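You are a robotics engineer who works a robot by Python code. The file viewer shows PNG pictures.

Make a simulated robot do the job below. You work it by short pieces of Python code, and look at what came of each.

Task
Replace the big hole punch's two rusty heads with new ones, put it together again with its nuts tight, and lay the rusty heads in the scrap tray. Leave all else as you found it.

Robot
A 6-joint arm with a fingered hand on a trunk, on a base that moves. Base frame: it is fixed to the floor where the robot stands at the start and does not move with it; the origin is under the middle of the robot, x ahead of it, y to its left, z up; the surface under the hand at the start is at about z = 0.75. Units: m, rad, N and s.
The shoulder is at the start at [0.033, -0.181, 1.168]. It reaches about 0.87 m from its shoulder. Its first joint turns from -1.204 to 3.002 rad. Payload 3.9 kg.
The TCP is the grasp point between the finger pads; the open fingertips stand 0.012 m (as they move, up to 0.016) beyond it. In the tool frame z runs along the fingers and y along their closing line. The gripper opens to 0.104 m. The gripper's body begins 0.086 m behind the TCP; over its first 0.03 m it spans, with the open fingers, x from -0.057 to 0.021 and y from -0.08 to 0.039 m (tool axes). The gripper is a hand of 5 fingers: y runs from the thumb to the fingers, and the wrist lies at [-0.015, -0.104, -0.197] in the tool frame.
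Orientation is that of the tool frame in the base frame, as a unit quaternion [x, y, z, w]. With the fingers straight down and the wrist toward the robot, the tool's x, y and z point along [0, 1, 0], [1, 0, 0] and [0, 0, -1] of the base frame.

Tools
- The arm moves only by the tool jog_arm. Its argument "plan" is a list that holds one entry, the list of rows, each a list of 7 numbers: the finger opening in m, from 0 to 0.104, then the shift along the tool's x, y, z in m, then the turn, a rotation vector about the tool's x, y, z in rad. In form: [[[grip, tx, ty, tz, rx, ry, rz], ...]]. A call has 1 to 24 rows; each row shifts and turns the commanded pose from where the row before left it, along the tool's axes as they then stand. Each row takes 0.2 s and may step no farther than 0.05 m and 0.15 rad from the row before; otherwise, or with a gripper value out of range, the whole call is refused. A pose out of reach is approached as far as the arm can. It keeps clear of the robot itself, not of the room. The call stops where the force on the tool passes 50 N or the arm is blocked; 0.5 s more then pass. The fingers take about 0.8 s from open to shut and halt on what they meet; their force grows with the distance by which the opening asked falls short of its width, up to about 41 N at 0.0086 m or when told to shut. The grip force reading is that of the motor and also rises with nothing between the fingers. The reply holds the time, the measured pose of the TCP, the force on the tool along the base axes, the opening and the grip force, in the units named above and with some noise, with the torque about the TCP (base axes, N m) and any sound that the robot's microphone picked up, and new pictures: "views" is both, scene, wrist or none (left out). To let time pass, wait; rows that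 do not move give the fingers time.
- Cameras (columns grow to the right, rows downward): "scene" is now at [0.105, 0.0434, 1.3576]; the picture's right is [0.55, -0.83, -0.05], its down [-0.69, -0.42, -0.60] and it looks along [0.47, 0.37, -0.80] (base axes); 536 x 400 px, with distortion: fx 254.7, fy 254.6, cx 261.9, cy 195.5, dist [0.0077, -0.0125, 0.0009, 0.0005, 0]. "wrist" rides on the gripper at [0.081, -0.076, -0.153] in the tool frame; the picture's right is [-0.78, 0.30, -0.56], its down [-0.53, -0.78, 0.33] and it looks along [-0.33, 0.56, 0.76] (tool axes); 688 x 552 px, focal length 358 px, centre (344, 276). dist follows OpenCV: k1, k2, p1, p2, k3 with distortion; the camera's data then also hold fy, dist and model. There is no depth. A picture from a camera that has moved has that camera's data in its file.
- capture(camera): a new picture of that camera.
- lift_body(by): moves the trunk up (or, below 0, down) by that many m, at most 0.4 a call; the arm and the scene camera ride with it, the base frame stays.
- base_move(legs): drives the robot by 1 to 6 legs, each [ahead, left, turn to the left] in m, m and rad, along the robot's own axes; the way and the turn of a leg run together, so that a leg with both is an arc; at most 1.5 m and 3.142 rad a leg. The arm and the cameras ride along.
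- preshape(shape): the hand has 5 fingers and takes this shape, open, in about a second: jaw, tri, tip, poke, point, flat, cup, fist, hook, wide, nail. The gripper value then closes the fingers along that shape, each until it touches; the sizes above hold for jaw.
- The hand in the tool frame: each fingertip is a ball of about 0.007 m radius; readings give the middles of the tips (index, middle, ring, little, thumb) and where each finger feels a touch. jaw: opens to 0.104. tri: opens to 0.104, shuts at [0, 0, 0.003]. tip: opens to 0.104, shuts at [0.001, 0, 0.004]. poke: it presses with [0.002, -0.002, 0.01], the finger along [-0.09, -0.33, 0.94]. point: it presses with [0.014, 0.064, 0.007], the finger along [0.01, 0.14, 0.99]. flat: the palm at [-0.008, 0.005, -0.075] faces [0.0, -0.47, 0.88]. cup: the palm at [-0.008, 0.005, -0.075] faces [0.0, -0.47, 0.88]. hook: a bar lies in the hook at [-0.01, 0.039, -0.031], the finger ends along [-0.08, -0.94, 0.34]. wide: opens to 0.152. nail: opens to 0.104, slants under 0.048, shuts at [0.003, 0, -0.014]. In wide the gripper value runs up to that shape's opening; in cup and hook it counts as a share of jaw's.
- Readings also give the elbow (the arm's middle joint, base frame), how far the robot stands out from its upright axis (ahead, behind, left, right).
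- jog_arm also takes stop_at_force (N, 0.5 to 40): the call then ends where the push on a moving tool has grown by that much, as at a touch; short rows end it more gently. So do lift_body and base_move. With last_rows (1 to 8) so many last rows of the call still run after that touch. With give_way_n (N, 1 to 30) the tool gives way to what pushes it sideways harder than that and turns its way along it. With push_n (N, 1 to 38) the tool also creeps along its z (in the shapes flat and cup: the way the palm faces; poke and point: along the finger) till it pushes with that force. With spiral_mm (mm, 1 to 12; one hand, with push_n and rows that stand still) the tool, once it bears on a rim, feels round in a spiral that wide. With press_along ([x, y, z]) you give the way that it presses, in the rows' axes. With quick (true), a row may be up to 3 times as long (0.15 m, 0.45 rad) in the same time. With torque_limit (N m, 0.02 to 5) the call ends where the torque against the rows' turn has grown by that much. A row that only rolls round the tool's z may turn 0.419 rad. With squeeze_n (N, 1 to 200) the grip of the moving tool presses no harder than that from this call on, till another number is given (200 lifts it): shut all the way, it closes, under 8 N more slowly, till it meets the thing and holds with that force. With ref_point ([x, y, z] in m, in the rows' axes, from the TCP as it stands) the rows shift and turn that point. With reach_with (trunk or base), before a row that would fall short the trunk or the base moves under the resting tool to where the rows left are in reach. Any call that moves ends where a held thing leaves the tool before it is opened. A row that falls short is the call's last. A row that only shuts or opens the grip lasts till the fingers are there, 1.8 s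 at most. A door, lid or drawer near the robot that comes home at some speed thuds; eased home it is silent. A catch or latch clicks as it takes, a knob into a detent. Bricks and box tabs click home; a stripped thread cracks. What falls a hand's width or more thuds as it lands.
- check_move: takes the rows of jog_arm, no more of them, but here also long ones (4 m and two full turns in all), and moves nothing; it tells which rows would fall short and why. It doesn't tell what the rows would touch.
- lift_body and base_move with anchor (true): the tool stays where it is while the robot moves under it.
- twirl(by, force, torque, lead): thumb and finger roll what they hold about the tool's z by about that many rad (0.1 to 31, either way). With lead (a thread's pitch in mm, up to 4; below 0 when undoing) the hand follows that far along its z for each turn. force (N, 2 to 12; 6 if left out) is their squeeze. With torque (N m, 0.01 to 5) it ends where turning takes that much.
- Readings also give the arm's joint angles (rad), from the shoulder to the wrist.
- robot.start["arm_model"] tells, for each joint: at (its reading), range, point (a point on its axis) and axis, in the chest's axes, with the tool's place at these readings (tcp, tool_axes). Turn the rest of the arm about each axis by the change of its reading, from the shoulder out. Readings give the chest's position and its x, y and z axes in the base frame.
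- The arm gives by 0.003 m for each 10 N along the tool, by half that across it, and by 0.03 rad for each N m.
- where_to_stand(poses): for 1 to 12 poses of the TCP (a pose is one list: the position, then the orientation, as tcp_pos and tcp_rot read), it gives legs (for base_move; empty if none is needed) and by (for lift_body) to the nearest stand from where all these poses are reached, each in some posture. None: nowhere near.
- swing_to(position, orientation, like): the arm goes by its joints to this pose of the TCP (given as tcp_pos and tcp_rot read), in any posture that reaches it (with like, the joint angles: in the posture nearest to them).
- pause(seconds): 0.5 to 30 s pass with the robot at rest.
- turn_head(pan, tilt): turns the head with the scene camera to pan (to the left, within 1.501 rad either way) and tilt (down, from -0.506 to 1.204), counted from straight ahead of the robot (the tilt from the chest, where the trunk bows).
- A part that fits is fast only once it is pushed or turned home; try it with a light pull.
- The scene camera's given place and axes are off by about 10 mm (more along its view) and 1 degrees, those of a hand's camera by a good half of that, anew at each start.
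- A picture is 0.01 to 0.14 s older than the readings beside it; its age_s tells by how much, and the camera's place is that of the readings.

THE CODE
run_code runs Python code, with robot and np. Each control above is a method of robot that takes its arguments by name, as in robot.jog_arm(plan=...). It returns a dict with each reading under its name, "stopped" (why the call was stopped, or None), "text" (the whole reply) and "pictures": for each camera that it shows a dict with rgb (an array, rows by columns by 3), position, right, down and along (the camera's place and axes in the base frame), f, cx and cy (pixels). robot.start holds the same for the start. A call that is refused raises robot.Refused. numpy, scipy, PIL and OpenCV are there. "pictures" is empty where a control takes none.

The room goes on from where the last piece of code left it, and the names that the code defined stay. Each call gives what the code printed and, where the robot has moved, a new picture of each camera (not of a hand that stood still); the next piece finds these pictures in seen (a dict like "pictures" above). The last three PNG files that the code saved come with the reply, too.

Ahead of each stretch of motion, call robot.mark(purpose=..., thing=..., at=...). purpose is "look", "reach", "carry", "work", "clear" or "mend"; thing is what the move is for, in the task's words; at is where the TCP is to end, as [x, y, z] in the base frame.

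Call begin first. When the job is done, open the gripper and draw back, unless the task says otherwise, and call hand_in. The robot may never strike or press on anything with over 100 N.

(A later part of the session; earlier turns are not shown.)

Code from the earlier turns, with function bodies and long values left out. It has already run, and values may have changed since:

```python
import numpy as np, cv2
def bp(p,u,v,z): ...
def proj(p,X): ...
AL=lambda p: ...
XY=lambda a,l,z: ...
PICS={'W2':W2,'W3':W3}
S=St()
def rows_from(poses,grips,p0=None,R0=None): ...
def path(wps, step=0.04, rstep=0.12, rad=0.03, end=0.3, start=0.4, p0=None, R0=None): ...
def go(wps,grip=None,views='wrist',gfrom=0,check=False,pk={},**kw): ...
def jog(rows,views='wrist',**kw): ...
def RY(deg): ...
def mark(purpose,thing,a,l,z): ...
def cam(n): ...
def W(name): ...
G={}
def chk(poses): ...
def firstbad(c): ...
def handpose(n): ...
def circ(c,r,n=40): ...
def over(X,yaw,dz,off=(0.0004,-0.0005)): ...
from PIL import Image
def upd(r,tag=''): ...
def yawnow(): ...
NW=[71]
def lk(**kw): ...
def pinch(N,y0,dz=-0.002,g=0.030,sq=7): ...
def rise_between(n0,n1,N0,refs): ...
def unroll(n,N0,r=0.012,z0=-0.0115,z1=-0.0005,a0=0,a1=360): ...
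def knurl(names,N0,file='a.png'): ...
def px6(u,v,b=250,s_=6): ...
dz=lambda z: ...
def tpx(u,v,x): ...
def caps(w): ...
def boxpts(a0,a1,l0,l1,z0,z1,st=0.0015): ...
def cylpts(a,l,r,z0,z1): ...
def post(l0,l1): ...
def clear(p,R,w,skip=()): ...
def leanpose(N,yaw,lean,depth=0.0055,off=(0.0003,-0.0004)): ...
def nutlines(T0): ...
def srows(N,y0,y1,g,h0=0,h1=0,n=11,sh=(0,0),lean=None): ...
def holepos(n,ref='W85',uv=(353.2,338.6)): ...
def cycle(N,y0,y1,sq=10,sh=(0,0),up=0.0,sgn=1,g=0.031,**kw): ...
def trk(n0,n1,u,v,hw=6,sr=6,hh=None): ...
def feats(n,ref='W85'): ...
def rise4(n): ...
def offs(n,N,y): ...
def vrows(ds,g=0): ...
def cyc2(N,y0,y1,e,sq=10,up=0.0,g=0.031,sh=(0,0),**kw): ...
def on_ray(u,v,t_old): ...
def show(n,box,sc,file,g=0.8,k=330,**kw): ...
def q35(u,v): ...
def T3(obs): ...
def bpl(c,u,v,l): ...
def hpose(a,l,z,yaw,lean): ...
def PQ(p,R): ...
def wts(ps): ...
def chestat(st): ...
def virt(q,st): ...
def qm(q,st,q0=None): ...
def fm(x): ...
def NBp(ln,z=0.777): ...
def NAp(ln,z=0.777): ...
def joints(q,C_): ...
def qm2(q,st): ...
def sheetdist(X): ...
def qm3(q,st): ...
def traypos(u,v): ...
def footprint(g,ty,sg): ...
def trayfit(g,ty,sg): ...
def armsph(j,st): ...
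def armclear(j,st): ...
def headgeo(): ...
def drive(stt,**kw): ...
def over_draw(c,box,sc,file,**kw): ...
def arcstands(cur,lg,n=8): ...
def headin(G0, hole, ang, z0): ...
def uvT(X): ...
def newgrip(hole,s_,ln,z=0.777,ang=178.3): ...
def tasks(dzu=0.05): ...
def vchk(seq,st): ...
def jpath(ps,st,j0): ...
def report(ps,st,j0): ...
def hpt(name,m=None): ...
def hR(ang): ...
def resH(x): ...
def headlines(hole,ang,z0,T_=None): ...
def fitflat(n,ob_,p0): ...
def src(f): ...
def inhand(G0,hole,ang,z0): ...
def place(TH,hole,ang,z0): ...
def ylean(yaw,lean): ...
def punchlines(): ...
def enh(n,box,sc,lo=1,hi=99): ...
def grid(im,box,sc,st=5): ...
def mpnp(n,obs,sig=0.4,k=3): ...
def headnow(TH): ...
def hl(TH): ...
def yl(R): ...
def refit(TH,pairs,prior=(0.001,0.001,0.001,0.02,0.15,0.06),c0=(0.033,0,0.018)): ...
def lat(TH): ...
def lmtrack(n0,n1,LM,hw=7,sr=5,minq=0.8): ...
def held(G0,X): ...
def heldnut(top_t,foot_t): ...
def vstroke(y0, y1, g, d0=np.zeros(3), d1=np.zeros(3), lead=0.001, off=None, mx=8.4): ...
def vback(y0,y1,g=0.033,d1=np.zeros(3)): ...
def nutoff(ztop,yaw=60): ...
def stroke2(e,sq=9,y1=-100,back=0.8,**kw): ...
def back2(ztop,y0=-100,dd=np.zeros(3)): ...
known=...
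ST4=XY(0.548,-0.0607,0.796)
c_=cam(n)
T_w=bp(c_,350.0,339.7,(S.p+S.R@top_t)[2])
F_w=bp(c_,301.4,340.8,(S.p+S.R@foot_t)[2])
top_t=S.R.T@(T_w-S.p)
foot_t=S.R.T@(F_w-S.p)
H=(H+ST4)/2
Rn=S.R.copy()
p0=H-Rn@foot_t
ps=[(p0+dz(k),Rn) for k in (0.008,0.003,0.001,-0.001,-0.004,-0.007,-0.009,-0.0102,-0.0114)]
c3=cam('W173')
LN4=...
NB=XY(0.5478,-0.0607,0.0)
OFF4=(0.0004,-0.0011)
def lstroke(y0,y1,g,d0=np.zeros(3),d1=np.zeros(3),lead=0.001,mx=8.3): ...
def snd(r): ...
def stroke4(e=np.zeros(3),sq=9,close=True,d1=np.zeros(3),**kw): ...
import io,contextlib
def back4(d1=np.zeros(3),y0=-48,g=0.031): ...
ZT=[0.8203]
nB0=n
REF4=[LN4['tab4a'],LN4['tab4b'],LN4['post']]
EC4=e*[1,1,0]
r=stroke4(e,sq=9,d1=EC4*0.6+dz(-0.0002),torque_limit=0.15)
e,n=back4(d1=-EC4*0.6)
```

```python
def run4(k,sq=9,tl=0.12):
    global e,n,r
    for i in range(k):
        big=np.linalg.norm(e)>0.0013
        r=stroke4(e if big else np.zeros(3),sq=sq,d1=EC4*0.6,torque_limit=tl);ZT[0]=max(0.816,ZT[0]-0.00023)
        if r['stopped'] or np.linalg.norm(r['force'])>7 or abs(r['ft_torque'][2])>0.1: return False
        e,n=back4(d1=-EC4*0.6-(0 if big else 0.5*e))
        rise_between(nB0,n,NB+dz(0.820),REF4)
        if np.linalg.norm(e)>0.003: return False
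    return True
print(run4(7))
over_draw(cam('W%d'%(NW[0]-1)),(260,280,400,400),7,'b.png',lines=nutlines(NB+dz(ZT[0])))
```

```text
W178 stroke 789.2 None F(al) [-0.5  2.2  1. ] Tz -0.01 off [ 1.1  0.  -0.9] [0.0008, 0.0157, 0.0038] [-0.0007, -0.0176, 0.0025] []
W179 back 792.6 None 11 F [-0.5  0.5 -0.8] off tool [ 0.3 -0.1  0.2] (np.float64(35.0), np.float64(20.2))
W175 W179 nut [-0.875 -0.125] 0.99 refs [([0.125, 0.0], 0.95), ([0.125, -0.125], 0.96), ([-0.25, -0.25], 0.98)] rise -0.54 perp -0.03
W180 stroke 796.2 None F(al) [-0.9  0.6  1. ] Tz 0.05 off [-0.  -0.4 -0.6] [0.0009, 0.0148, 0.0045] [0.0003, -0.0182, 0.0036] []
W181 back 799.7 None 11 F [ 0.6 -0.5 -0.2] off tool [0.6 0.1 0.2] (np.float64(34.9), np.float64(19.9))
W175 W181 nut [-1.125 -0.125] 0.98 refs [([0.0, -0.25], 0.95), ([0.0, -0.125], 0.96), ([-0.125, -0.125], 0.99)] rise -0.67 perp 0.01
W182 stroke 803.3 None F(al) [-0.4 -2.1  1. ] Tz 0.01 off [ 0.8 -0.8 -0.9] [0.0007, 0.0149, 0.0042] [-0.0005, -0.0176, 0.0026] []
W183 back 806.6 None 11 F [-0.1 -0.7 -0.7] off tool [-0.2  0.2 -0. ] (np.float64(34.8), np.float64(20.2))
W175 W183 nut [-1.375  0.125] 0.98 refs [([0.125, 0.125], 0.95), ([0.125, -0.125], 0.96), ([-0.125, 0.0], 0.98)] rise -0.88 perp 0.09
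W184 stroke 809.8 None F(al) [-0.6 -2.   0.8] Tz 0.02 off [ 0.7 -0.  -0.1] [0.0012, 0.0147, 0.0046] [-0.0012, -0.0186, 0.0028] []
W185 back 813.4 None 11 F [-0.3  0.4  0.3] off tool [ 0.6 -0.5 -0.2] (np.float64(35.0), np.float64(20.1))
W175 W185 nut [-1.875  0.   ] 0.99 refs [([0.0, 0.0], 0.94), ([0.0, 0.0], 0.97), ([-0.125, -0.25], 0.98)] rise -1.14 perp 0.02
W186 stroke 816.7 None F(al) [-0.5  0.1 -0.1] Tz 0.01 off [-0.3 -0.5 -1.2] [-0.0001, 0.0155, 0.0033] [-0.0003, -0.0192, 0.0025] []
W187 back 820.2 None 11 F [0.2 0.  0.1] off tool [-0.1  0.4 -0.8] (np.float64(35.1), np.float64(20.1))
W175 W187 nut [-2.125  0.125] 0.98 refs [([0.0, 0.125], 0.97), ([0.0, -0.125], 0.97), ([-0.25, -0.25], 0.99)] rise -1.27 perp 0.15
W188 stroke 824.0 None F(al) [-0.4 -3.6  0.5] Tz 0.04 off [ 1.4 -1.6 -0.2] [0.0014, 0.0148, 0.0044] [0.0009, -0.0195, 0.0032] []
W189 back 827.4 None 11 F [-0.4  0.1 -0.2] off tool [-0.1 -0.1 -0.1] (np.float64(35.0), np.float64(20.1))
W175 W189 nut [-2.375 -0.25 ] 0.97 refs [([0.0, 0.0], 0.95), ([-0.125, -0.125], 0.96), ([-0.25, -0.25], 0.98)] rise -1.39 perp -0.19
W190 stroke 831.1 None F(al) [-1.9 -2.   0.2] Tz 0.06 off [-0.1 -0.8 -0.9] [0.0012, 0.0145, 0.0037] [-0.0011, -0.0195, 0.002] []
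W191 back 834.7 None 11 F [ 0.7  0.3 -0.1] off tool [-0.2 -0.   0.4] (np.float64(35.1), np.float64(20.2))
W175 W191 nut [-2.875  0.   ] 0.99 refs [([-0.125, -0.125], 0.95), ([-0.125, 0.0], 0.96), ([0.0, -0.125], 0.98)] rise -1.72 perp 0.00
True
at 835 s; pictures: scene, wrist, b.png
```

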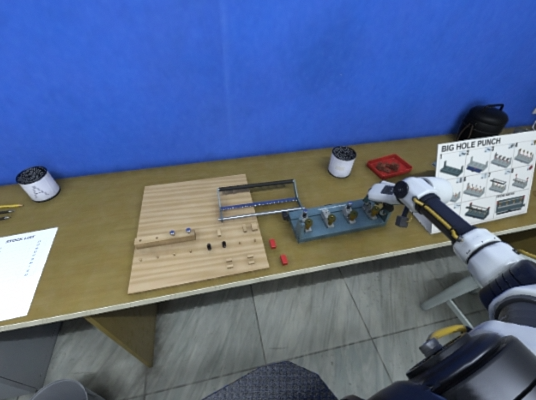

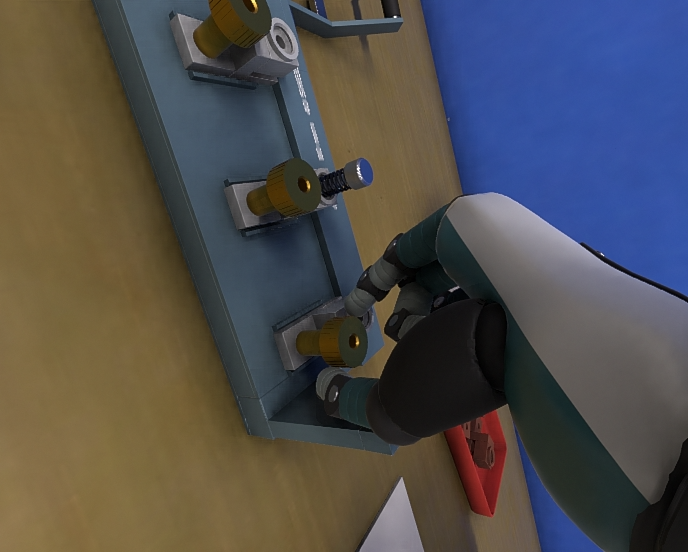

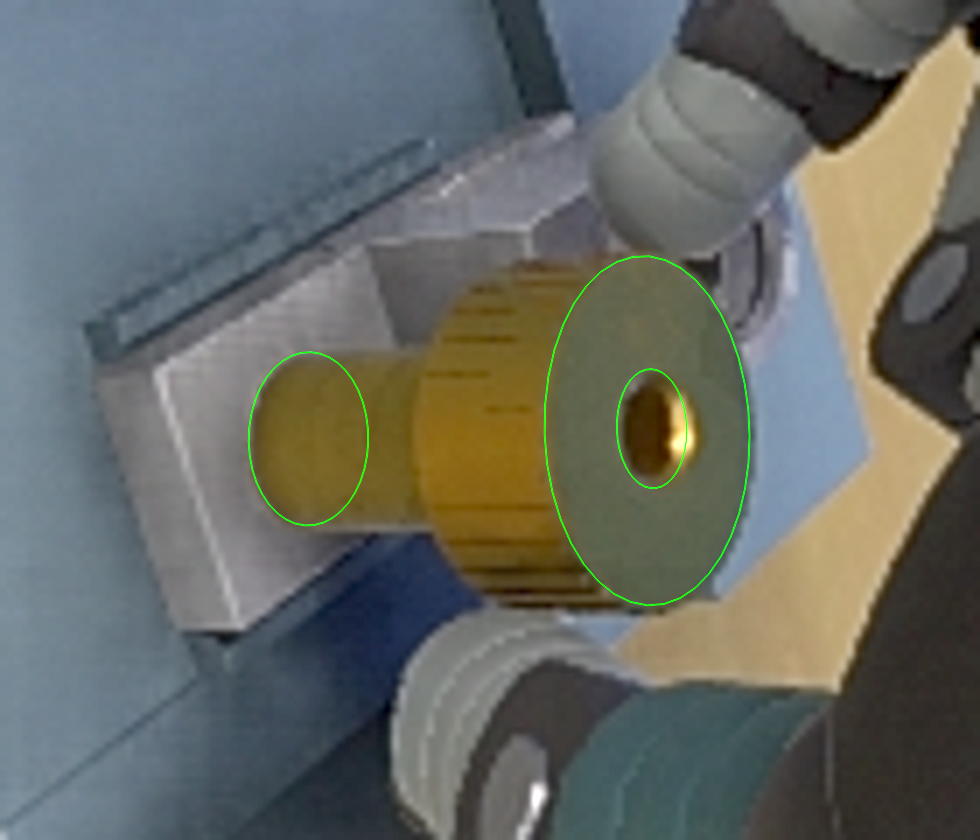

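```python
print(run4(7))
over_draw(cam('W%d'%(NW[0]-1)),(260,280,400,400),7,'b.png',lines=nutlines(NB+dz(ZT[0])))
```

```text
W192 stroke 838.1 None F(al) [-1.1  0.9 -0.1] Tz 0.04 off [ 0.6 -0.8 -1.3] [0.0, 0.0145, 0.004] [-0.0003, -0.0196, 0.0033] []
W193 back 841.5 None 11 F [-0.8 -0.3  1. ] off tool [ 0.1 -0.4  0.3] (np.float64(34.9), np.float64(20.3))
W175 W193 nut [-3.    -0.125] 0.98 refs [([0.0, -0.125], 0.96), ([0.0, 0.125], 0.97), ([0.0, -0.125], 0.99)] rise -1.84 perp -0.16
W194 stroke 844.9 None F(al) [-3.   0.9 -0.3] Tz 0.06 off [ 0.8 -0.  -1.2] [-0.0004, 0.0148, 0.0041] [0.0003, -0.0187, 0.0027] []
W195 back 848.3 None 11 F [-0.5  0.2  0.1] off tool [ 0.4  0.3 -0.7] (np.float64(35.0), np.float64(20.0))
W175 W195 nut [-3.    0.25] 0.92 refs [([-0.125, 0.125], 0.98), ([-0.125, 0.0], 0.97), ([-0.125, 0.0], 0.98)] rise -1.78 perp 0.13
W196 stroke 851.5 None F(al) [0.1 0.5 0.3] Tz 0.02 off [ 1.  -0.1 -0.4] [0.0009, 0.0154, 0.0035] [-0.0002, -0.0189, 0.0033] []
W197 back 855.0 None 11 F [0.4 0.5 0.2] off tool [-0.4  0.1  0.3] (np.float64(35.0), np.float64(20.0))
W175 W197 nut [-3.     0.125] 0.74 refs [([-0.125, 0.0], 0.94), ([0.125, -0.25], 0.96), ([-0.375, 0.0], 0.98)] rise -1.76 perp 0.11
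W198 stroke 858.3 None F(al) [-0.3 -1.7  0.2] Tz 0.03 off [ 0.6 -0.5 -1.2] [0.001, 0.0146, 0.0041] [-0.0015, -0.0192, 0.003] []
W199 back 861.8 None 11 F [ 0.2 -0.4 -0.4] off tool [0.4 0.2 0.3] (np.float64(35.1), np.float64(20.0))
W175 W199 nut [-3.  0.] 0.63 refs [([-0.25, 0.375], 0.95), ([0.125, -0.125], 0.97), ([0.0, 0.0], 0.98)] rise -1.81 perp -0.17
W200 stroke 865.2 None F(al) [-0.5  0.3  0.8] Tz -0.01 off [ 0.9 -0.5 -0.2] [0.0, 0.0155, 0.004] [0.0001, -0.018, 0.0028] []
W201 back 868.7 None 11 F [0.7 1.1 0.2] off tool [ 0.6 -0.8 -0.3] (np.float64(35.0), np.float64(20.1))
W175 W201 nut [-3.    0.25] 0.47 refs [([0.0, -0.25], 0.98), ([-0.25, 0.125], 0.97), ([-0.25, -0.125], 0.99)] rise -1.75 perp 0.24
W202 stroke 872.1 None F(al) [-2.5  1.6  0.6] Tz 0.02 off [-0.1 -1.  -1.5] [0.0001, 0.0153, 0.0027] [0.0002, -0.0185, 0.0035] []
W203 back 875.8 None 11 F [ 0.3 -0.3  0. ] off tool [-0.1  0.3 -0.1] (np.float64(35.1), np.float64(20.1))
W175 W203 nut [-3.     0.375] 0.24 refs [([-0.125, 0.125], 0.94), ([0.125, -0.25], 0.96), ([-0.125, -0.125], 0.99)] rise -1.81 perp 0.37
W204 stroke 879.1 None F(al) [-2.5 -0.2  0.3] Tz 0.03 off [ 1.1 -1.5 -1.5] [0.0001, 0.0144, 0.0041] [-0.0011, -0.0192, 0.003] []
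W205 back 882.7 None 11 F [ 0.7 -0.3  0.6] off tool [ 0.1 -0.4 -0.3] (np.float64(34.9), np.float64(20.1))
W175 W205 nut [-3.     0.875] 0.07 refs [([-0.125, -0.125], 0.97), ([-0.25, -0.125], 0.97), ([-0.125, -0.25], 0.99)] rise -1.75 perp 0.95
True
at 883 s; pictures: scene, wrist, b.png
```

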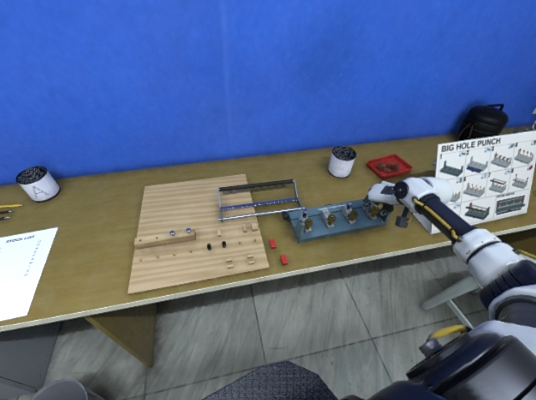

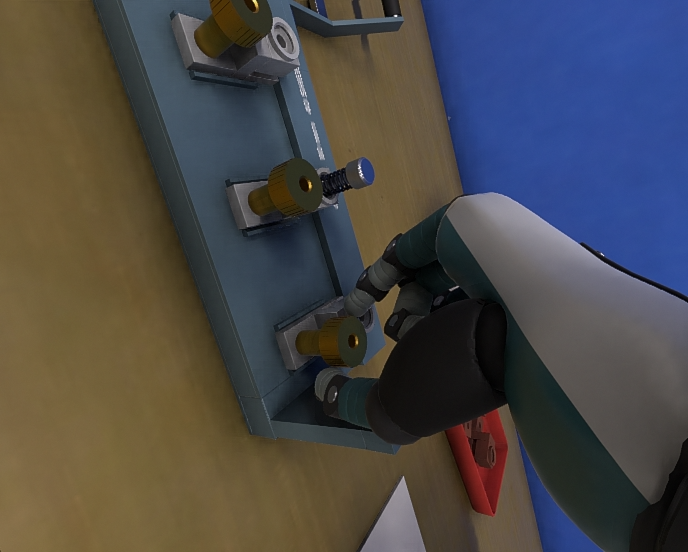

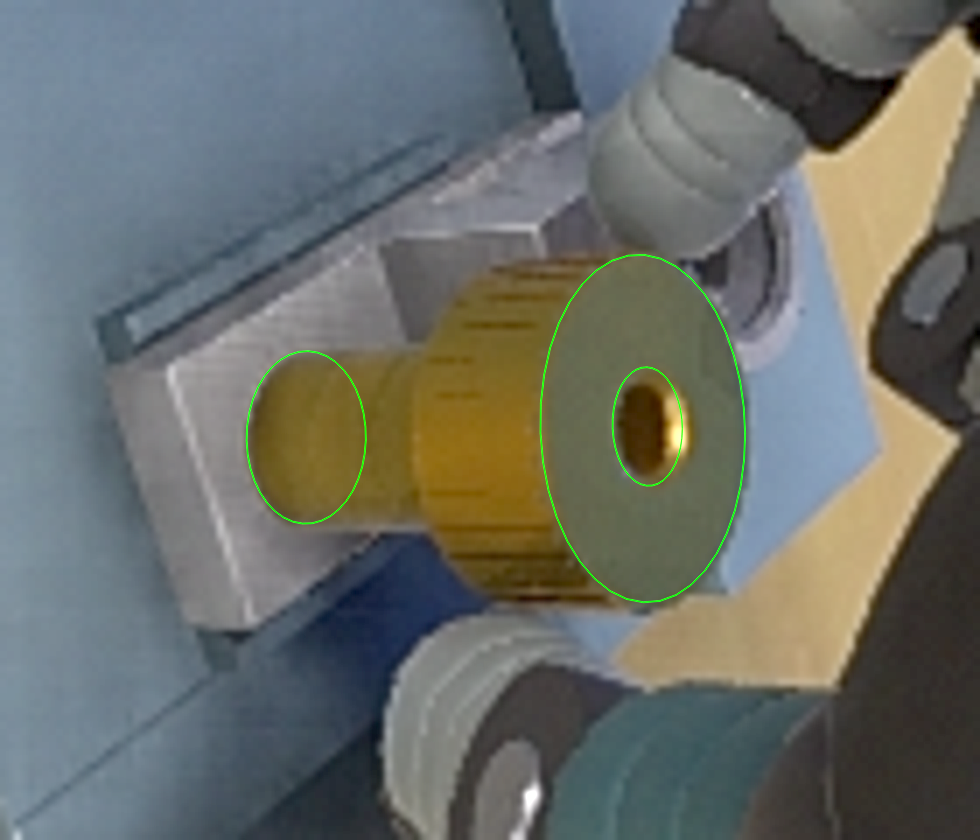

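```python
nB0=n
def run4(k,sq=9,tl=0.12):
    global e,n,r
    for i in range(k):
        big=np.linalg.norm(e)>0.0013
        r=stroke4(e if big else np.zeros(3),sq=sq,d1=EC4*0.6,torque_limit=tl);ZT[0]=max(0.816,ZT[0]-0.00023)
        if r['stopped'] or np.linalg.norm(r['force'])>7 or abs(r['ft_torque'][2])>0.1: return False
        e,n=back4(d1=-EC4*0.6-(0 if big else 0.5*e))
        rise_between(nB0,n,NB+dz(0.8166),REF4)
        if np.linalg.norm(e)>0.003: return False
    return True
print(run4(5,sq=12));print(yl(S.R),r['ft_torque'])
over_draw(cam('W%d'%(NW[0]-1)),(260,280,400,400),7,'b.png',lines=nutlines(NB+dz(ZT[0])))
```

```text
W206 stroke 886.1 None F(al) [-0.9  0.3  0.9] Tz 0.02 off [-0.1 -0.2 -1.4] [0.0004, 0.0144, 0.0037] [0.0003, -0.0181, 0.0025] []
W207 back 889.5 None 11 F [-0.4 -0.5 -0.2] off tool [-0.5  0.4 -0.3] (np.float64(35.2), np.float64(19.9))
W205 W207 nut [-0.125  0.5  ] 0.97 refs [([0.125, 0.125], 0.98), ([0.125, 0.0], 0.97), ([0.125, 0.25], 0.97)] rise -0.16 perp 0.37
W208 stroke 893.1 None F(al) [-2.4 -0.4  0.8] Tz 0.04 off [ 0.5 -0.8 -0.7] [0.0002, 0.013, 0.0045] [-0.0001, -0.018, 0.0024] []
W209 back 896.6 None 11 F [-0.2  0.   0.6] off tool [-0.2  0.4 -0.4] (np.float64(35.2), np.float64(20.0))
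W205 W209 nut [-0.5    0.375] 0.97 refs [([0.125, 0.125], 0.98), ([0.375, 0.0], 0.97), ([0.125, 0.125], 0.97)] rise -0.45 perp 0.27
W210 stroke 900.5 None F(al) [-3.7 -1.2 -0.6] Tz 0.09 off [-0.2 -1.5 -1.9] [0.0003, 0.0147, 0.0038] [-0.0023, -0.0189, 0.003] []
W211 back 904.0 None 11 F [ 0.2 -0.  -0.4] off tool [ 0.1 -0.5  0.4] (np.float64(35.0), np.float64(20.0))
W205 W211 nut [-0.875  0.125] 0.98 refs [([0.0, 0.0], 0.97), ([-0.125, 0.0], 0.98), ([0.0, 0.0], 0.99)] rise -0.52 perp 0.10
W212 stroke 906.7 stopped in row 6: the torque grew by the amount asked; the commanded pose is now the measured one F(al) [-0.   1.5  0.2] Tz 0.15 off [ 0.4 -0.5 -1.8] [0.0013, 0.0144, 0.0043] [-0.0017, -0.0186, 0.0027] []
False
(np.float64(5.1), np.float64(19.7)) [0.03, -0.03, 0.15]
at 907 s; pictures: scene, wrist, b.png
```

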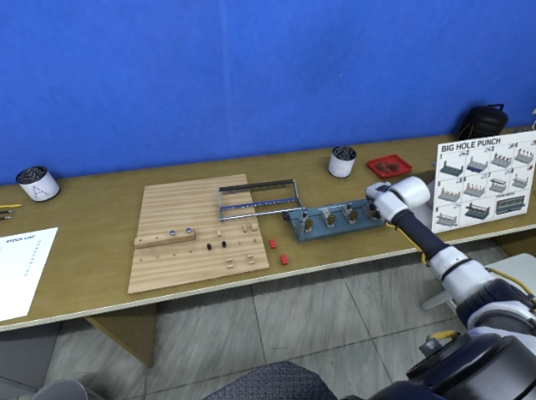

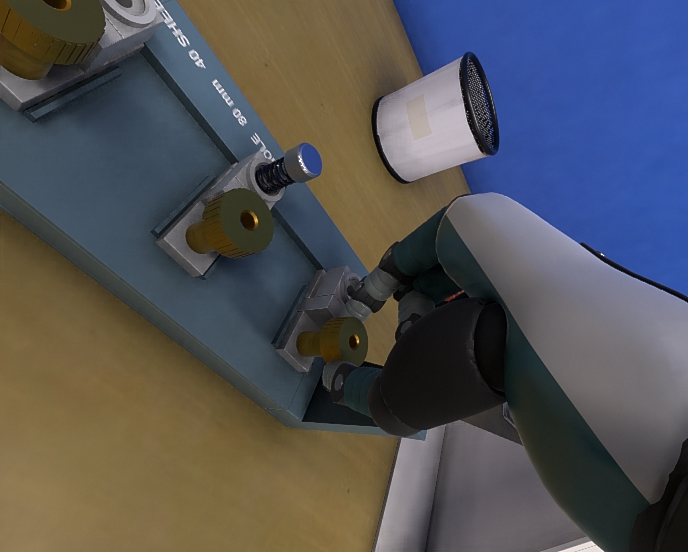

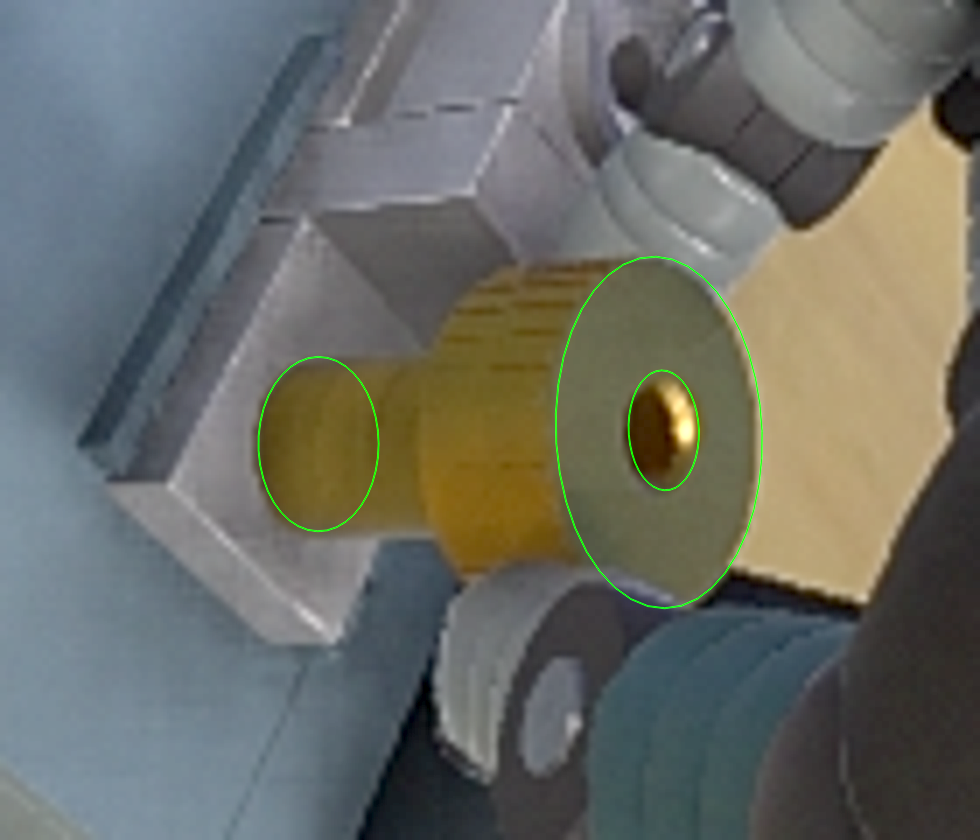

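```python
y=yl(S.R)[0]
rows=[[0,0,0,0,0,0,0]]+lstroke(y,y-46,0,mx=2.8);print(len(rows))
r=jog(rows,squeeze_n=18,torque_limit=0.17)
_=lk();n='W%d'%(NW[0]-1);print(r['fingertips'][0],r['fingertips'][4],r['ft_torque'])
show(n,(260,280,400,400),7,'b.png')
```

```text
19
t 910.0 stop stopped in row 11: the torque grew by the amount asked; the commanded pose is now the measured one | al [ 0.5476 -0.0614  0.8114] d [1.  0.7 1.9] yaw -18.6 tilt [-0.108 -0.316] F [-0.2 -1.6  1.4] T [0.04 0.07 0.31] w 0.0169 gf 17.8 q [0.188, 0.794, 0.0, 1.325, 0.222, -1.059, 0.401]
   > touch: [[-0.0011, 0.0119, 0.0043], -, -, -, [0.0031, -0.0132, 0.0026]]
   > stopped in row 11: the torque grew by the amount asked; the commanded pose is now the measured one
  look W213 1 pts; perr [0. 0. 0.] [0. 0. 0.] hand [ 0.5481 -0.0607  0.8123] tilt [-0.1082 -0.3166] yaw -18.64
[0.0004, 0.0149, 0.0033] [0.0018, -0.0177, 0.0031] [0.02, 0.08, 0.31]
at 910 s; pictures: scene, wrist, b.png
```

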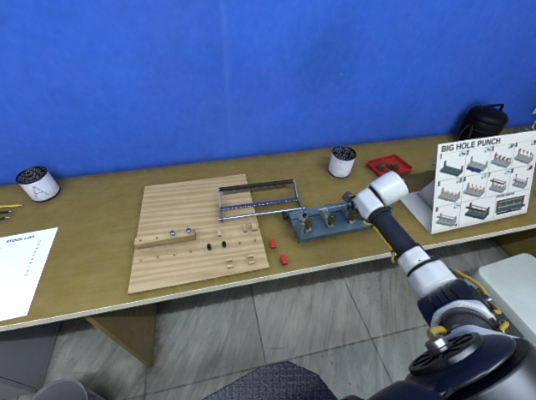

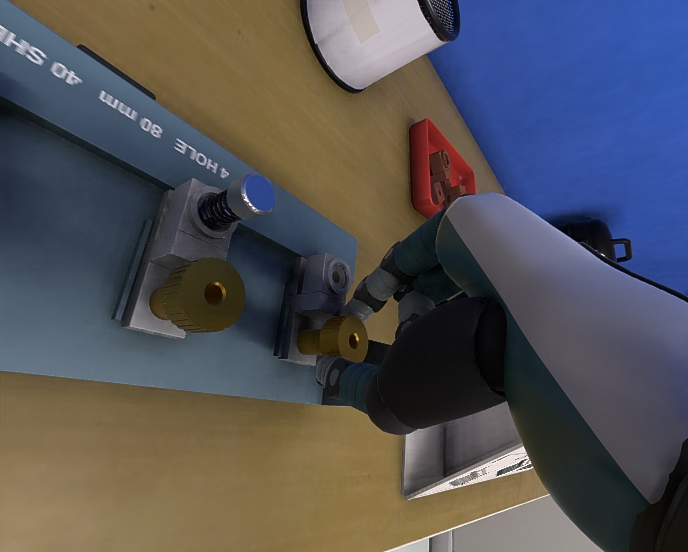

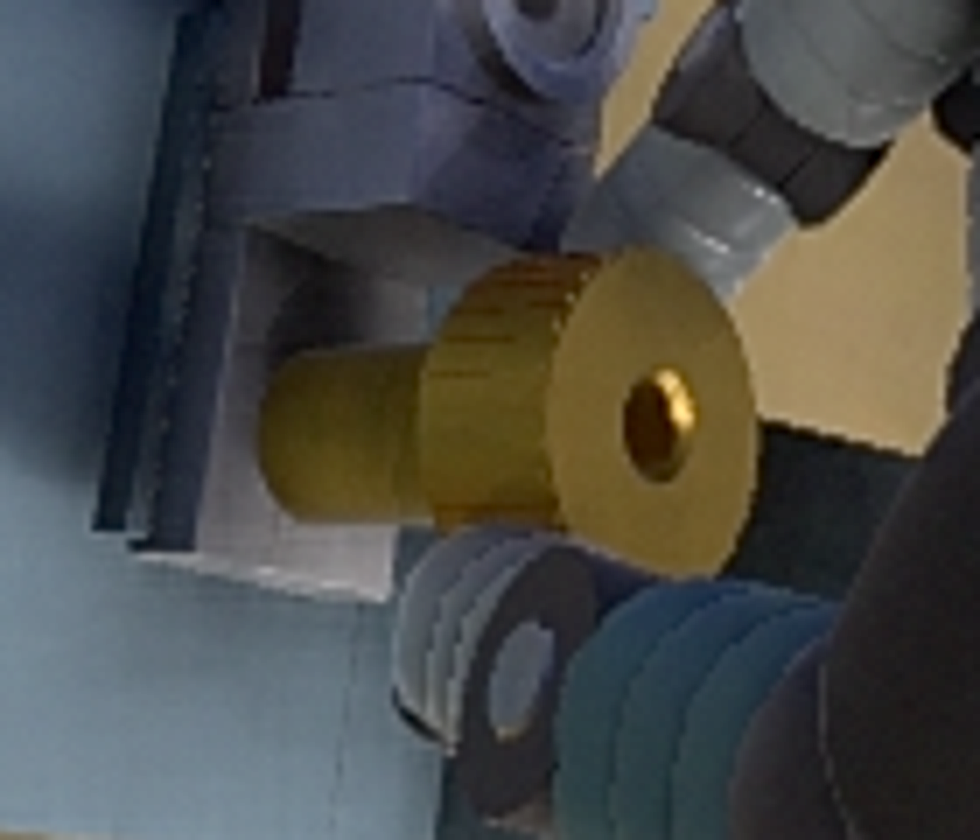

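```python
for k in PICS:
    if k.startswith('W') and k[1:].isdigit() and 1<=int(k[1:])<=56:
        p_,R_=handpose(k);rr=PICS[k].get('r',{})
        print(k,AL(p_),[float(x) for x in yl(R_)],rr.get('shape'),rr.get('grip_width'),rr.get('grip_force'),rr.get('force'),(rr.get('stopped') or '')[:18])
b=(270,280,400,400)
ims=[np.array(Image.fromarray(enh(k,b,4))) for k in ['W52','W53','W54','W55','W56','W51']]
Image.fromarray(np.vstack([np.hstack(ims[:3]),np.hstack(ims[3:])])).save('a.png')
```

```text
W2 [0.6068 0.1271 0.9993] [12.3, -0.1] jaw 0.1038 0.0 [0.9, 0.0, 1.0] 
W3 [0.5313 0.2103 0.9248] [0.2, -0.1] tip 0.1035 0.1 [0.0, 0.2, -0.6] 
W4 [0.536  0.2116 0.8781] [-0.6, -0.1] tip 0.043 0.0 [-0.9, -0.6, -0.2] 
W5 [0.5355 0.2116 0.852 ] [-0.1, -0.1] tip 0.0473 0.1 [0.2, 0.2, -0.1] 
W6 [0.535  0.2121 0.854 ] [-0.1, -0.1] tip 0.0362 0.0 [0.0, 0.2, 0.2] 
W7 [0.5353 0.212  0.8541] [-0.0, -0.1] tip 0.0233 25.7 [0.3, -0.9, -0.2] 
W8 [0.5346 0.2132 0.8724] [-0.2, -0.1] tip 0.0227 24.9 [0.0, -0.4, -0.4] 
W9 [0.5302 0.3034 0.7777] [-0.2, 0.1] tip 0.0226 24.5 [-0.2, 0.1, 0.8] 
W10 [0.5297 0.3013 0.7636] [-0.2, 0.2] tip 0.0226 25.5 [-0.3, 1.0, 1.4] stopped in row 7: 
W11 [0.5288 0.3015 0.7633] [-0.2, 0.3] tip 0.046 0.1 [0.5, -0.6, 0.2] 
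W12 [ 0.538  -0.0907  0.8753] [-0.1, -0.4] tip 0.046 0.0 [0.9, 0.1, 0.2] 
W13 [ 0.5346 -0.0932  0.8545] [-0.1, 0.1] tip 0.0215 24.7 [0.5, -1.1, 0.2] 
W14 [ 0.5345 -0.0933  0.873 ] [-0.0, 0.1] tip 0.0215 24.9 [0.5, -0.9, 0.1] 
W15 [0.4655 0.2846 0.7634] [-0.1, -0.1] tip 0.0213 24.8 [-0.9, 0.5, 1.1] stopped in row 6: 
W16 [0.4644 0.2833 0.7627] [-0.1, -0.1] tip 0.0444 0.2 [-0.3, -0.4, -0.2] 
W17 [0.5787 0.0601 0.9045] [-0.1, -0.0] tri 0.1016 0.0 [0.1, -0.4, -0.2] 
W18 [0.5822 0.0592 0.8385] [-0.2, 0.1] tri 0.0276 0.1 [-1.9, -1.1, 0.3] 
W19 [0.5844 0.0603 0.8411] [-0.1, 0.3] tri 0.0111 34.8 [-0.2, -1.8, 5.2] 
W20 [0.5834 0.0597 0.8324] [-0.0, -0.4] tri 0.0152 28.2 [-4.2, -0.1, 0.1] 
W21 [0.5852 0.0596 0.8641] [-0.1, -0.4] tri 0.0144 28.0 [0.1, -0.1, -5.8] 
W22 [0.7025 0.2988 0.7755] [0.3, -2.4] tri 0.0145 27.7 [0.4, -0.2, -6.1] 
W23 [0.7056 0.3013 0.7616] [0.2, -2.3] tri 0.0146 27.7 [-1.1, 0.5, -3.1] stopped in row 8: 
W24 [0.7056 0.3011 0.7619] [0.3, -2.3] tri 0.0217 0.1 [0.6, -0.1, -0.4] 
W25 [0.5852 0.0989 0.8756] [0.3, -0.5] tip 0.0965 0.0 [0.4, -0.1, -0.8] 
W26 [0.5844 0.1009 0.8501] [29.7, 0.0] tip 0.0251 0.1 [0.6, -0.8, -0.7] 
W27 [0.584  0.0989 0.8278] [30.1, 0.2] tip 0.027 0.1 [0.0, -0.5, 0.1] 
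W28 [0.5846 0.099  0.8275] [30.2, 0.3] tip 0.011 5.2 [0.1, 0.8, -0.5] 
W29 [0.5836 0.0993 0.8761] [30.2, 0.3] tip 0.0103 5.3 [-0.1, -0.2, 0.1] 
W30 [0.6131 0.5553 0.858 ] [51.7, 0.2] tip 0.0101 5.9 [0.8, -0.5, 0.3] 
W31 [0.6122 0.5578 0.834 ] [52.2, -0.3] tip 0.0112 8.0 [-0.7, 0.9, -0.2] 
W32 [0.6143 0.5573 0.8228] [52.2, -0.4] tip 0.0112 7.7 [0.8, 0.2, -0.3] 
W33 [0.6145 0.5573 0.8012] [52.1, -0.3] tip 0.0101 6.8 [0.1, 0.0, 1.3] stopped in row 8: 
W34 [0.6144 0.5575 0.8005] [52.1, -0.4] tip 0.0263 0.2 [-0.2, -0.1, 0.5] 
W35 [ 0.5818 -0.0613  0.8491] [-20.0, -0.3] tip 0.0263 0.1 [0.5, 0.4, -0.1] 
W36 [ 0.5849 -0.0618  0.8286] [-19.9, 0.2] tip 0.0263 0.0 [0.5, -0.1, -0.5] 
W37 [ 0.5855 -0.0618  0.8281] [-19.9, 0.1] tip 0.0084 12.0 [0.8, 0.0, 0.0] 
W38 [ 0.5851 -0.0616  0.8754] [-20.0, 0.1] tip 0.0083 11.7 [-0.1, 0.7, 0.3] 
W39 [0.6105 0.6077 0.8353] [61.9, -0.1] tip 0.0077 12.0 [0.1, -1.2, 0.6] 
W40 [0.6168 0.6067 0.822 ] [61.8, -0.1] tip 0.0077 12.1 [-0.1, 0.7, -0.3] 
W41 [0.6164 0.6064 0.8016] [61.9, -0.1] tip 0.0083 12.1 [0.0, 0.4, 0.3] stopped in row 8: 
W42 [0.6154 0.6061 0.8008] [61.8, -0.1] tip 0.0237 0.1 [-0.5, -0.4, 0.5] 
W43 [0.5848 0.0997 0.8394] [45.0, -0.0] tip 0.0231 0.0 [-0.7, 0.0, 0.5] 
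W44 [0.5839 0.0983 0.8184] [45.0, 0.0] tip 0.0231 0.1 [-0.4, 0.1, -0.2] 
W45 [0.583  0.099  0.8178] [45.0, -0.0] tip 0.0065 3.2 [-0.1, 0.5, 0.2] 
W46 [0.582  0.0989 0.8512] [45.0, 0.0] tip 0.0066 3.0 [-0.6, 0.3, 0.2] 
W47 [0.5487 0.5041 0.7949] [50.2, 0.0] tip 0.0057 3.2 [-0.7, 0.1, -0.8] 
W48 [0.556  0.5034 0.7831] [50.1, 0.0] tip 0.0057 3.3 [-0.4, 0.5, -0.5] 
W49 [0.5557 0.5032 0.777 ] [50.1, 0.0] tip 0.0232 0.0 [0.6, 0.2, -0.8] 
W50 [ 0.583  -0.0618  0.8421] [-45.0, 0.1] tip 0.0225 0.0 [-0.4, 0.2, -1.1] 
W51 [ 0.5832 -0.0622  0.817 ] [-45.1, 0.1] tip 0.0225 0.1 [0.3, -0.3, 0.3] 
W52 [ 0.5833 -0.0623  0.8169] [-45.1, 0.1] tip 0.0086 3.4 [0.3, -0.4, 0.0] 
W53 [ 0.5838 -0.0619  0.8511] [-45.0, 0.1] tip 0.0078 3.8 [0.2, 0.0, 0.4] 
W54 [0.5494 0.4579 0.7967] [32.9, -0.2] tip 0.0068 6.6 [-0.1, -0.3, -0.1] 
W55 [0.5562 0.4535 0.7824] [32.9, -0.2] tip 0.0068 7.1 [-0.3, -0.1, 0.6] 
W56 [0.5567 0.4535 0.7757] [33.0, -0.2] tip 0.0237 0.2 [0.4, 0.2, -0.2]
at 910 s; pictures: a.png
```

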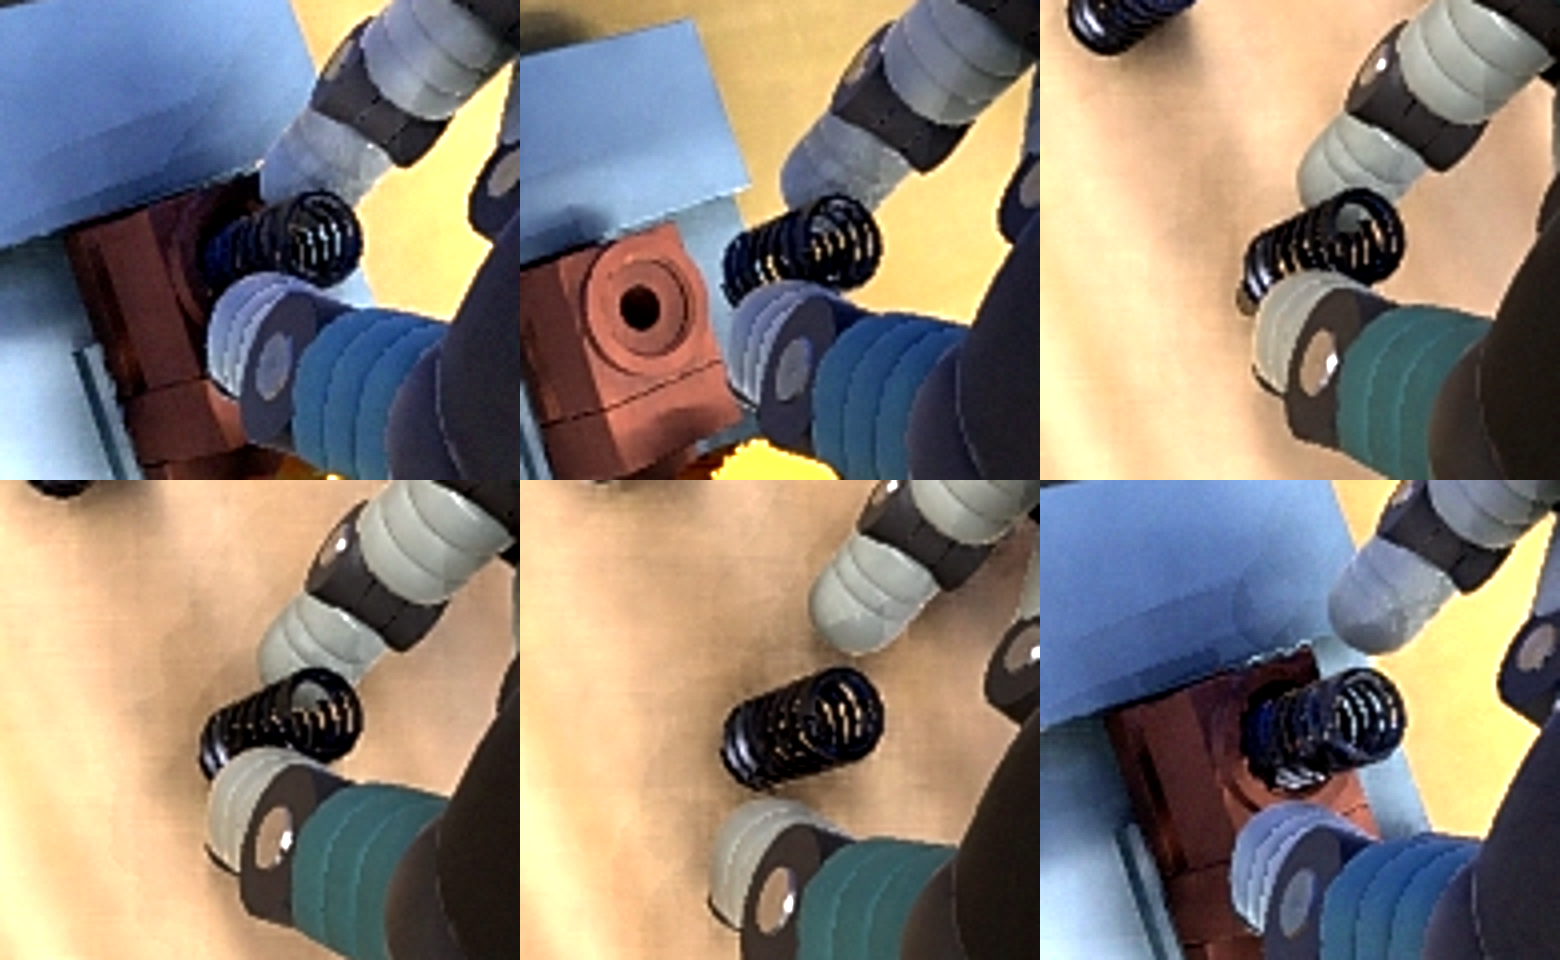

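```python
mark('clear','thumb nut 4',0.552,-0.055,0.865)
r=jog([[0.031,0,0,0,0,0,0]],views=None)
SP6=XY(0.5543,0.4538,0.7795);SP5=XY(0.5548,0.5023,0.7795)
tgs=over(SP6,35,-0.003,off=(0.0005,-0.0005));hv=(tgs[0]+dz(0.028),tgs[1])
Rn=S.R.copy()
ws=[(S.p+XY(0.002,0.004,0.055),Rn),(XY(0.578,0.03,0.885),ylean(-12,16)),(XY(0.58,0.22,0.885),ylean(8,8)),(hv[0]+XY(0.008,-0.04,0.05),ylean(31,1)),hv]
pk_=dict(step=0.042,rstep=0.14,rad=0.035,start=0.35,end=0.3)
ps=path(ws,**pk_);c=chk(ps);print(len(ps),c['text'][:60]);assert firstbad(c) is None
cl=[clear(p,R,0.031)[0] for p,R in ps];print(np.array(cl));assert min(cl)>4
mark('reach','spring of head 4',*AL(tgs[0]))
r=go(ws,grip=0.023,gfrom=5,pk=pk_)
_=lk();n='W%d'%(NW[0]-1)
def sprlines(T0): return [circ(T0,0.00575),circ(T0-dz(0.021),0.00575)]
u=proj(cam(n),SP6)[0];b=(int(u[0])-50,int(u[1])-35,int(u[0])+40,int(u[1])+45);print(b)
over_draw(cam(n),b,10,'c.png',lines=sprlines(SP6))
```

```text
t 911.3 stop None | al [ 0.5477 -0.0602  0.814 ] d [ 1.  -0.2 -0.6] yaw -19.0 tilt [-0.111 -0.317] F [ 0.7 -0.5  0. ] T [-0.02 -0.01 -0.03] w 0.0322 gf 0.0 q [0.19, 0.792, 0.0, 1.323, 0.215, -1.063, 0.408]
   > mean force: [0.02, -0.5, 0.0]
17 every row is in reach
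fingertips at the last pose, as now be
[ 14.3  26.3  53.6  41.5  49.6  74.6  61.7  45.8  29.8  35.2  61.9  95.8 127.4 156.8 177.6 189.4 196.1]
t 915.9 stop None | al [0.5547 0.4556 0.8023] d [ 1.6 -1.1  1.8] yaw 35.0 tilt [-0.     0.001] F [ 0.   0.2 -0.4] T [-0.03 -0.02 -0.03] w 0.0242 gf 0.1 q [0.382, -0.133, 0.0, 1.613, 0.11, -1.353, -0.386]
  look W214 2 pts; perr [0. 0. 0.] [0. 0. 0.] hand [0.5554 0.4549 0.8033] tilt [0.001  0.0013] yaw 34.91
(274, 315, 364, 395)
at 916 s; pictures: scene, wrist, c.png
```

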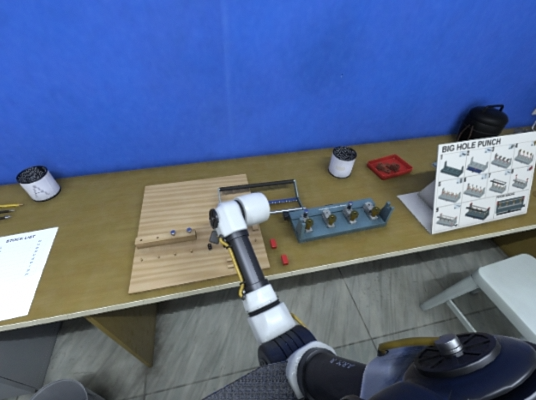

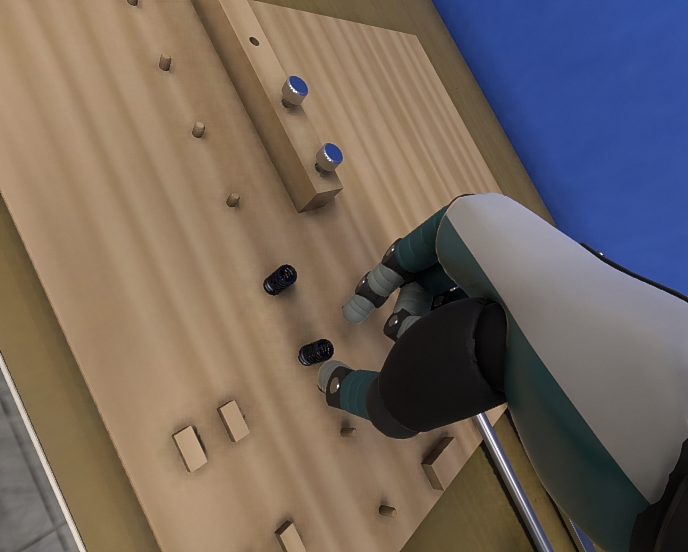

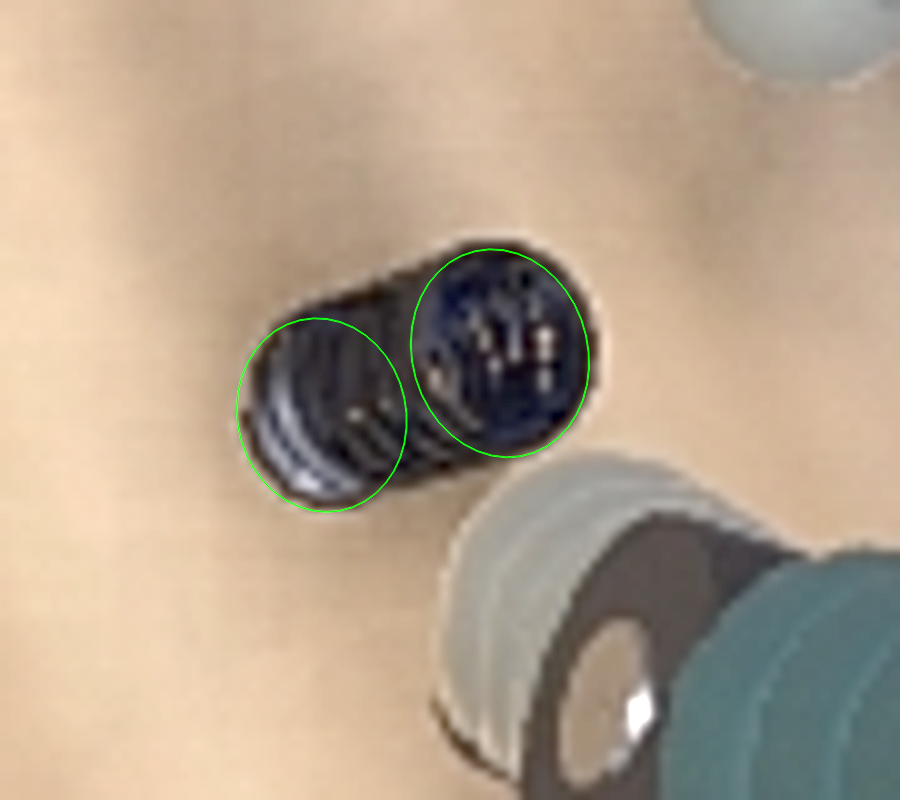

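```python
SP6=bp(cam(n),b[0]+506/10,b[1]+348/10,0.7797);print(AL(SP6))
tgs=over(SP6,35,-0.003,off=(0.0005,-0.0005))
r=go([tgs],grip=0.023,pk=dict(step=0.012),stop_at_force=2.5)
_=lk();n='W%d'%(NW[0]-1)
print('off',np.round(RY(35).T@(S.p-tgs[0])*1000,1))
over_draw(cam(n),(300,295,390,385),10,'c.png',lines=sprlines(SP6))
```

```text
[0.5546 0.4538 0.7797]
t 917.4 stop None | al [0.555  0.453  0.7753] d [ 0.4 -0.9  0.9] yaw 35.0 tilt [-0.     0.001] F [ 0.2 -0.4 -0.9] T [-0.01  0.03  0.03] w 0.0242 gf 0.0 q [0.363, -0.119, 0.0, 1.552, 0.127, -1.274, -0.398]
  look W215 2 pts; perr [0. 0. 0.] [0. 0. 0.] hand [0.5552 0.4524 0.7759] tilt [0.0008 0.0005] yaw 34.94
off [-1.  -0.8  0.8]
at 917 s; pictures: scene, wrist, c.png
```

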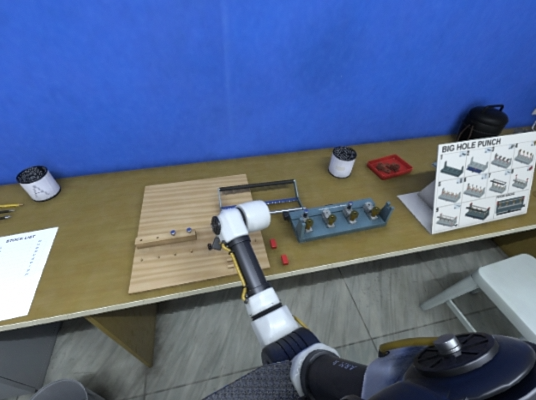

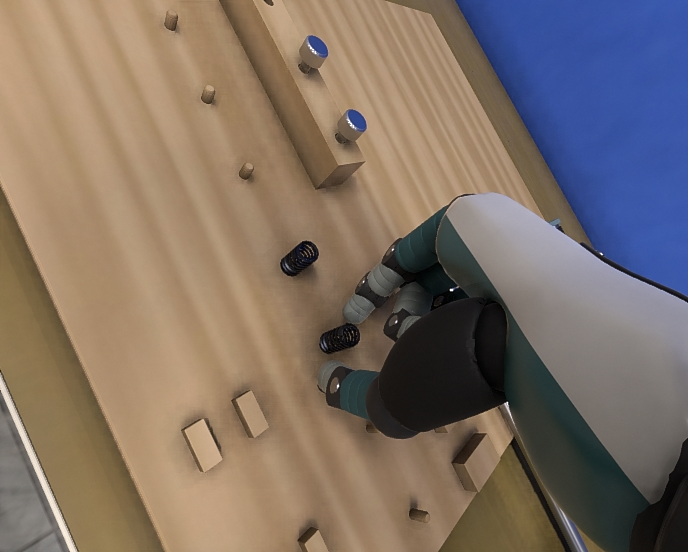

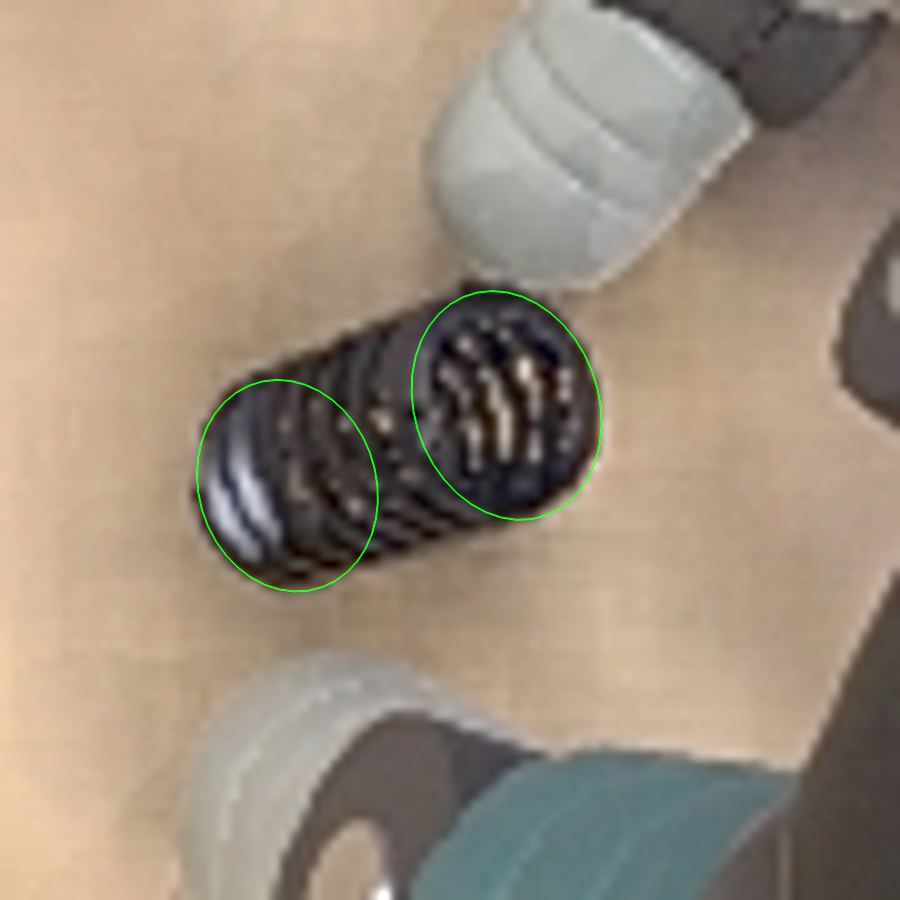

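```python
r=jog([[0,0,0,0,0,0,0]],squeeze_n=5)
_=lk();n0='W%d'%(NW[0]-1);print(r['fingertips'][0],r['fingertips'][4])
G['spr4_pick']=(S.p.copy(),S.R.copy())
over_draw(cam(n0),(300,295,390,385),10,'a.png',lines=sprlines(SP6))
mark('carry','spring of head 4',0.5838,-0.0607,0.817)
r=jog(vrows([0.003,0.008,0.012,0.008]))
_=lk();n='W%d'%(NW[0]-1);print(r['fingertips'][0],r['fingertips'][4])
over_draw(cam(n),(300,295,390,385),10,'c.png',lines=[[held(G['spr4_pick'],x) for x in L] for L in sprlines(SP6)])
```

```text
t 918.9 stop None | al [0.556  0.4531 0.7767] d [-0.6 -1.2 -0.2] yaw 34.9 tilt [0.003 0.001] F [ 0.1 -0.1  0.1] T [-0.01  0.03 -0.03] w 0.0084 gf 3.4 q [0.365, -0.119, 0.0, 1.553, 0.127, -1.274, -0.398]
   > mean force: [0.1, 0.06, -0.03]
   > touch: [[0.0017, 0.0058, 0.0036], -, -, -, [0.0013, -0.0052, 0.0028]]
  look W216 2 pts; perr [0. 0. 0.] [0. 0. 0.] hand [0.5556 0.4524 0.7766] tilt [0.0022 0.0007] yaw 34.94
[0.0002, 0.011, 0.0039] [-0.0001, -0.0109, 0.0036]
t 920.1 stop None | al [0.5549 0.4529 0.8075] d [ 1.5 -0.7  1.4] yaw 35.0 tilt [0.002 0.001] F [0.5 0.4 0.1] T [-0.02  0.    0.  ] w 0.0085 gf 3.2 q [0.384, -0.127, 0.0, 1.628, 0.115, -1.368, -0.384]
   > touch: [[0.0015, 0.0061, 0.0039], -, -, -, [0.0009, -0.0048, 0.0024]]
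  look W217 2 pts; perr [0. 0. 0.] [0. 0. 0.] hand [0.5558 0.4524 0.808 ] tilt [0.0025 0.0013] yaw 34.91
[0.0002, 0.011, 0.0039] [0.0003, -0.0118, 0.0032]
at 920 s; pictures: scene, wrist, a.png, c.png
```

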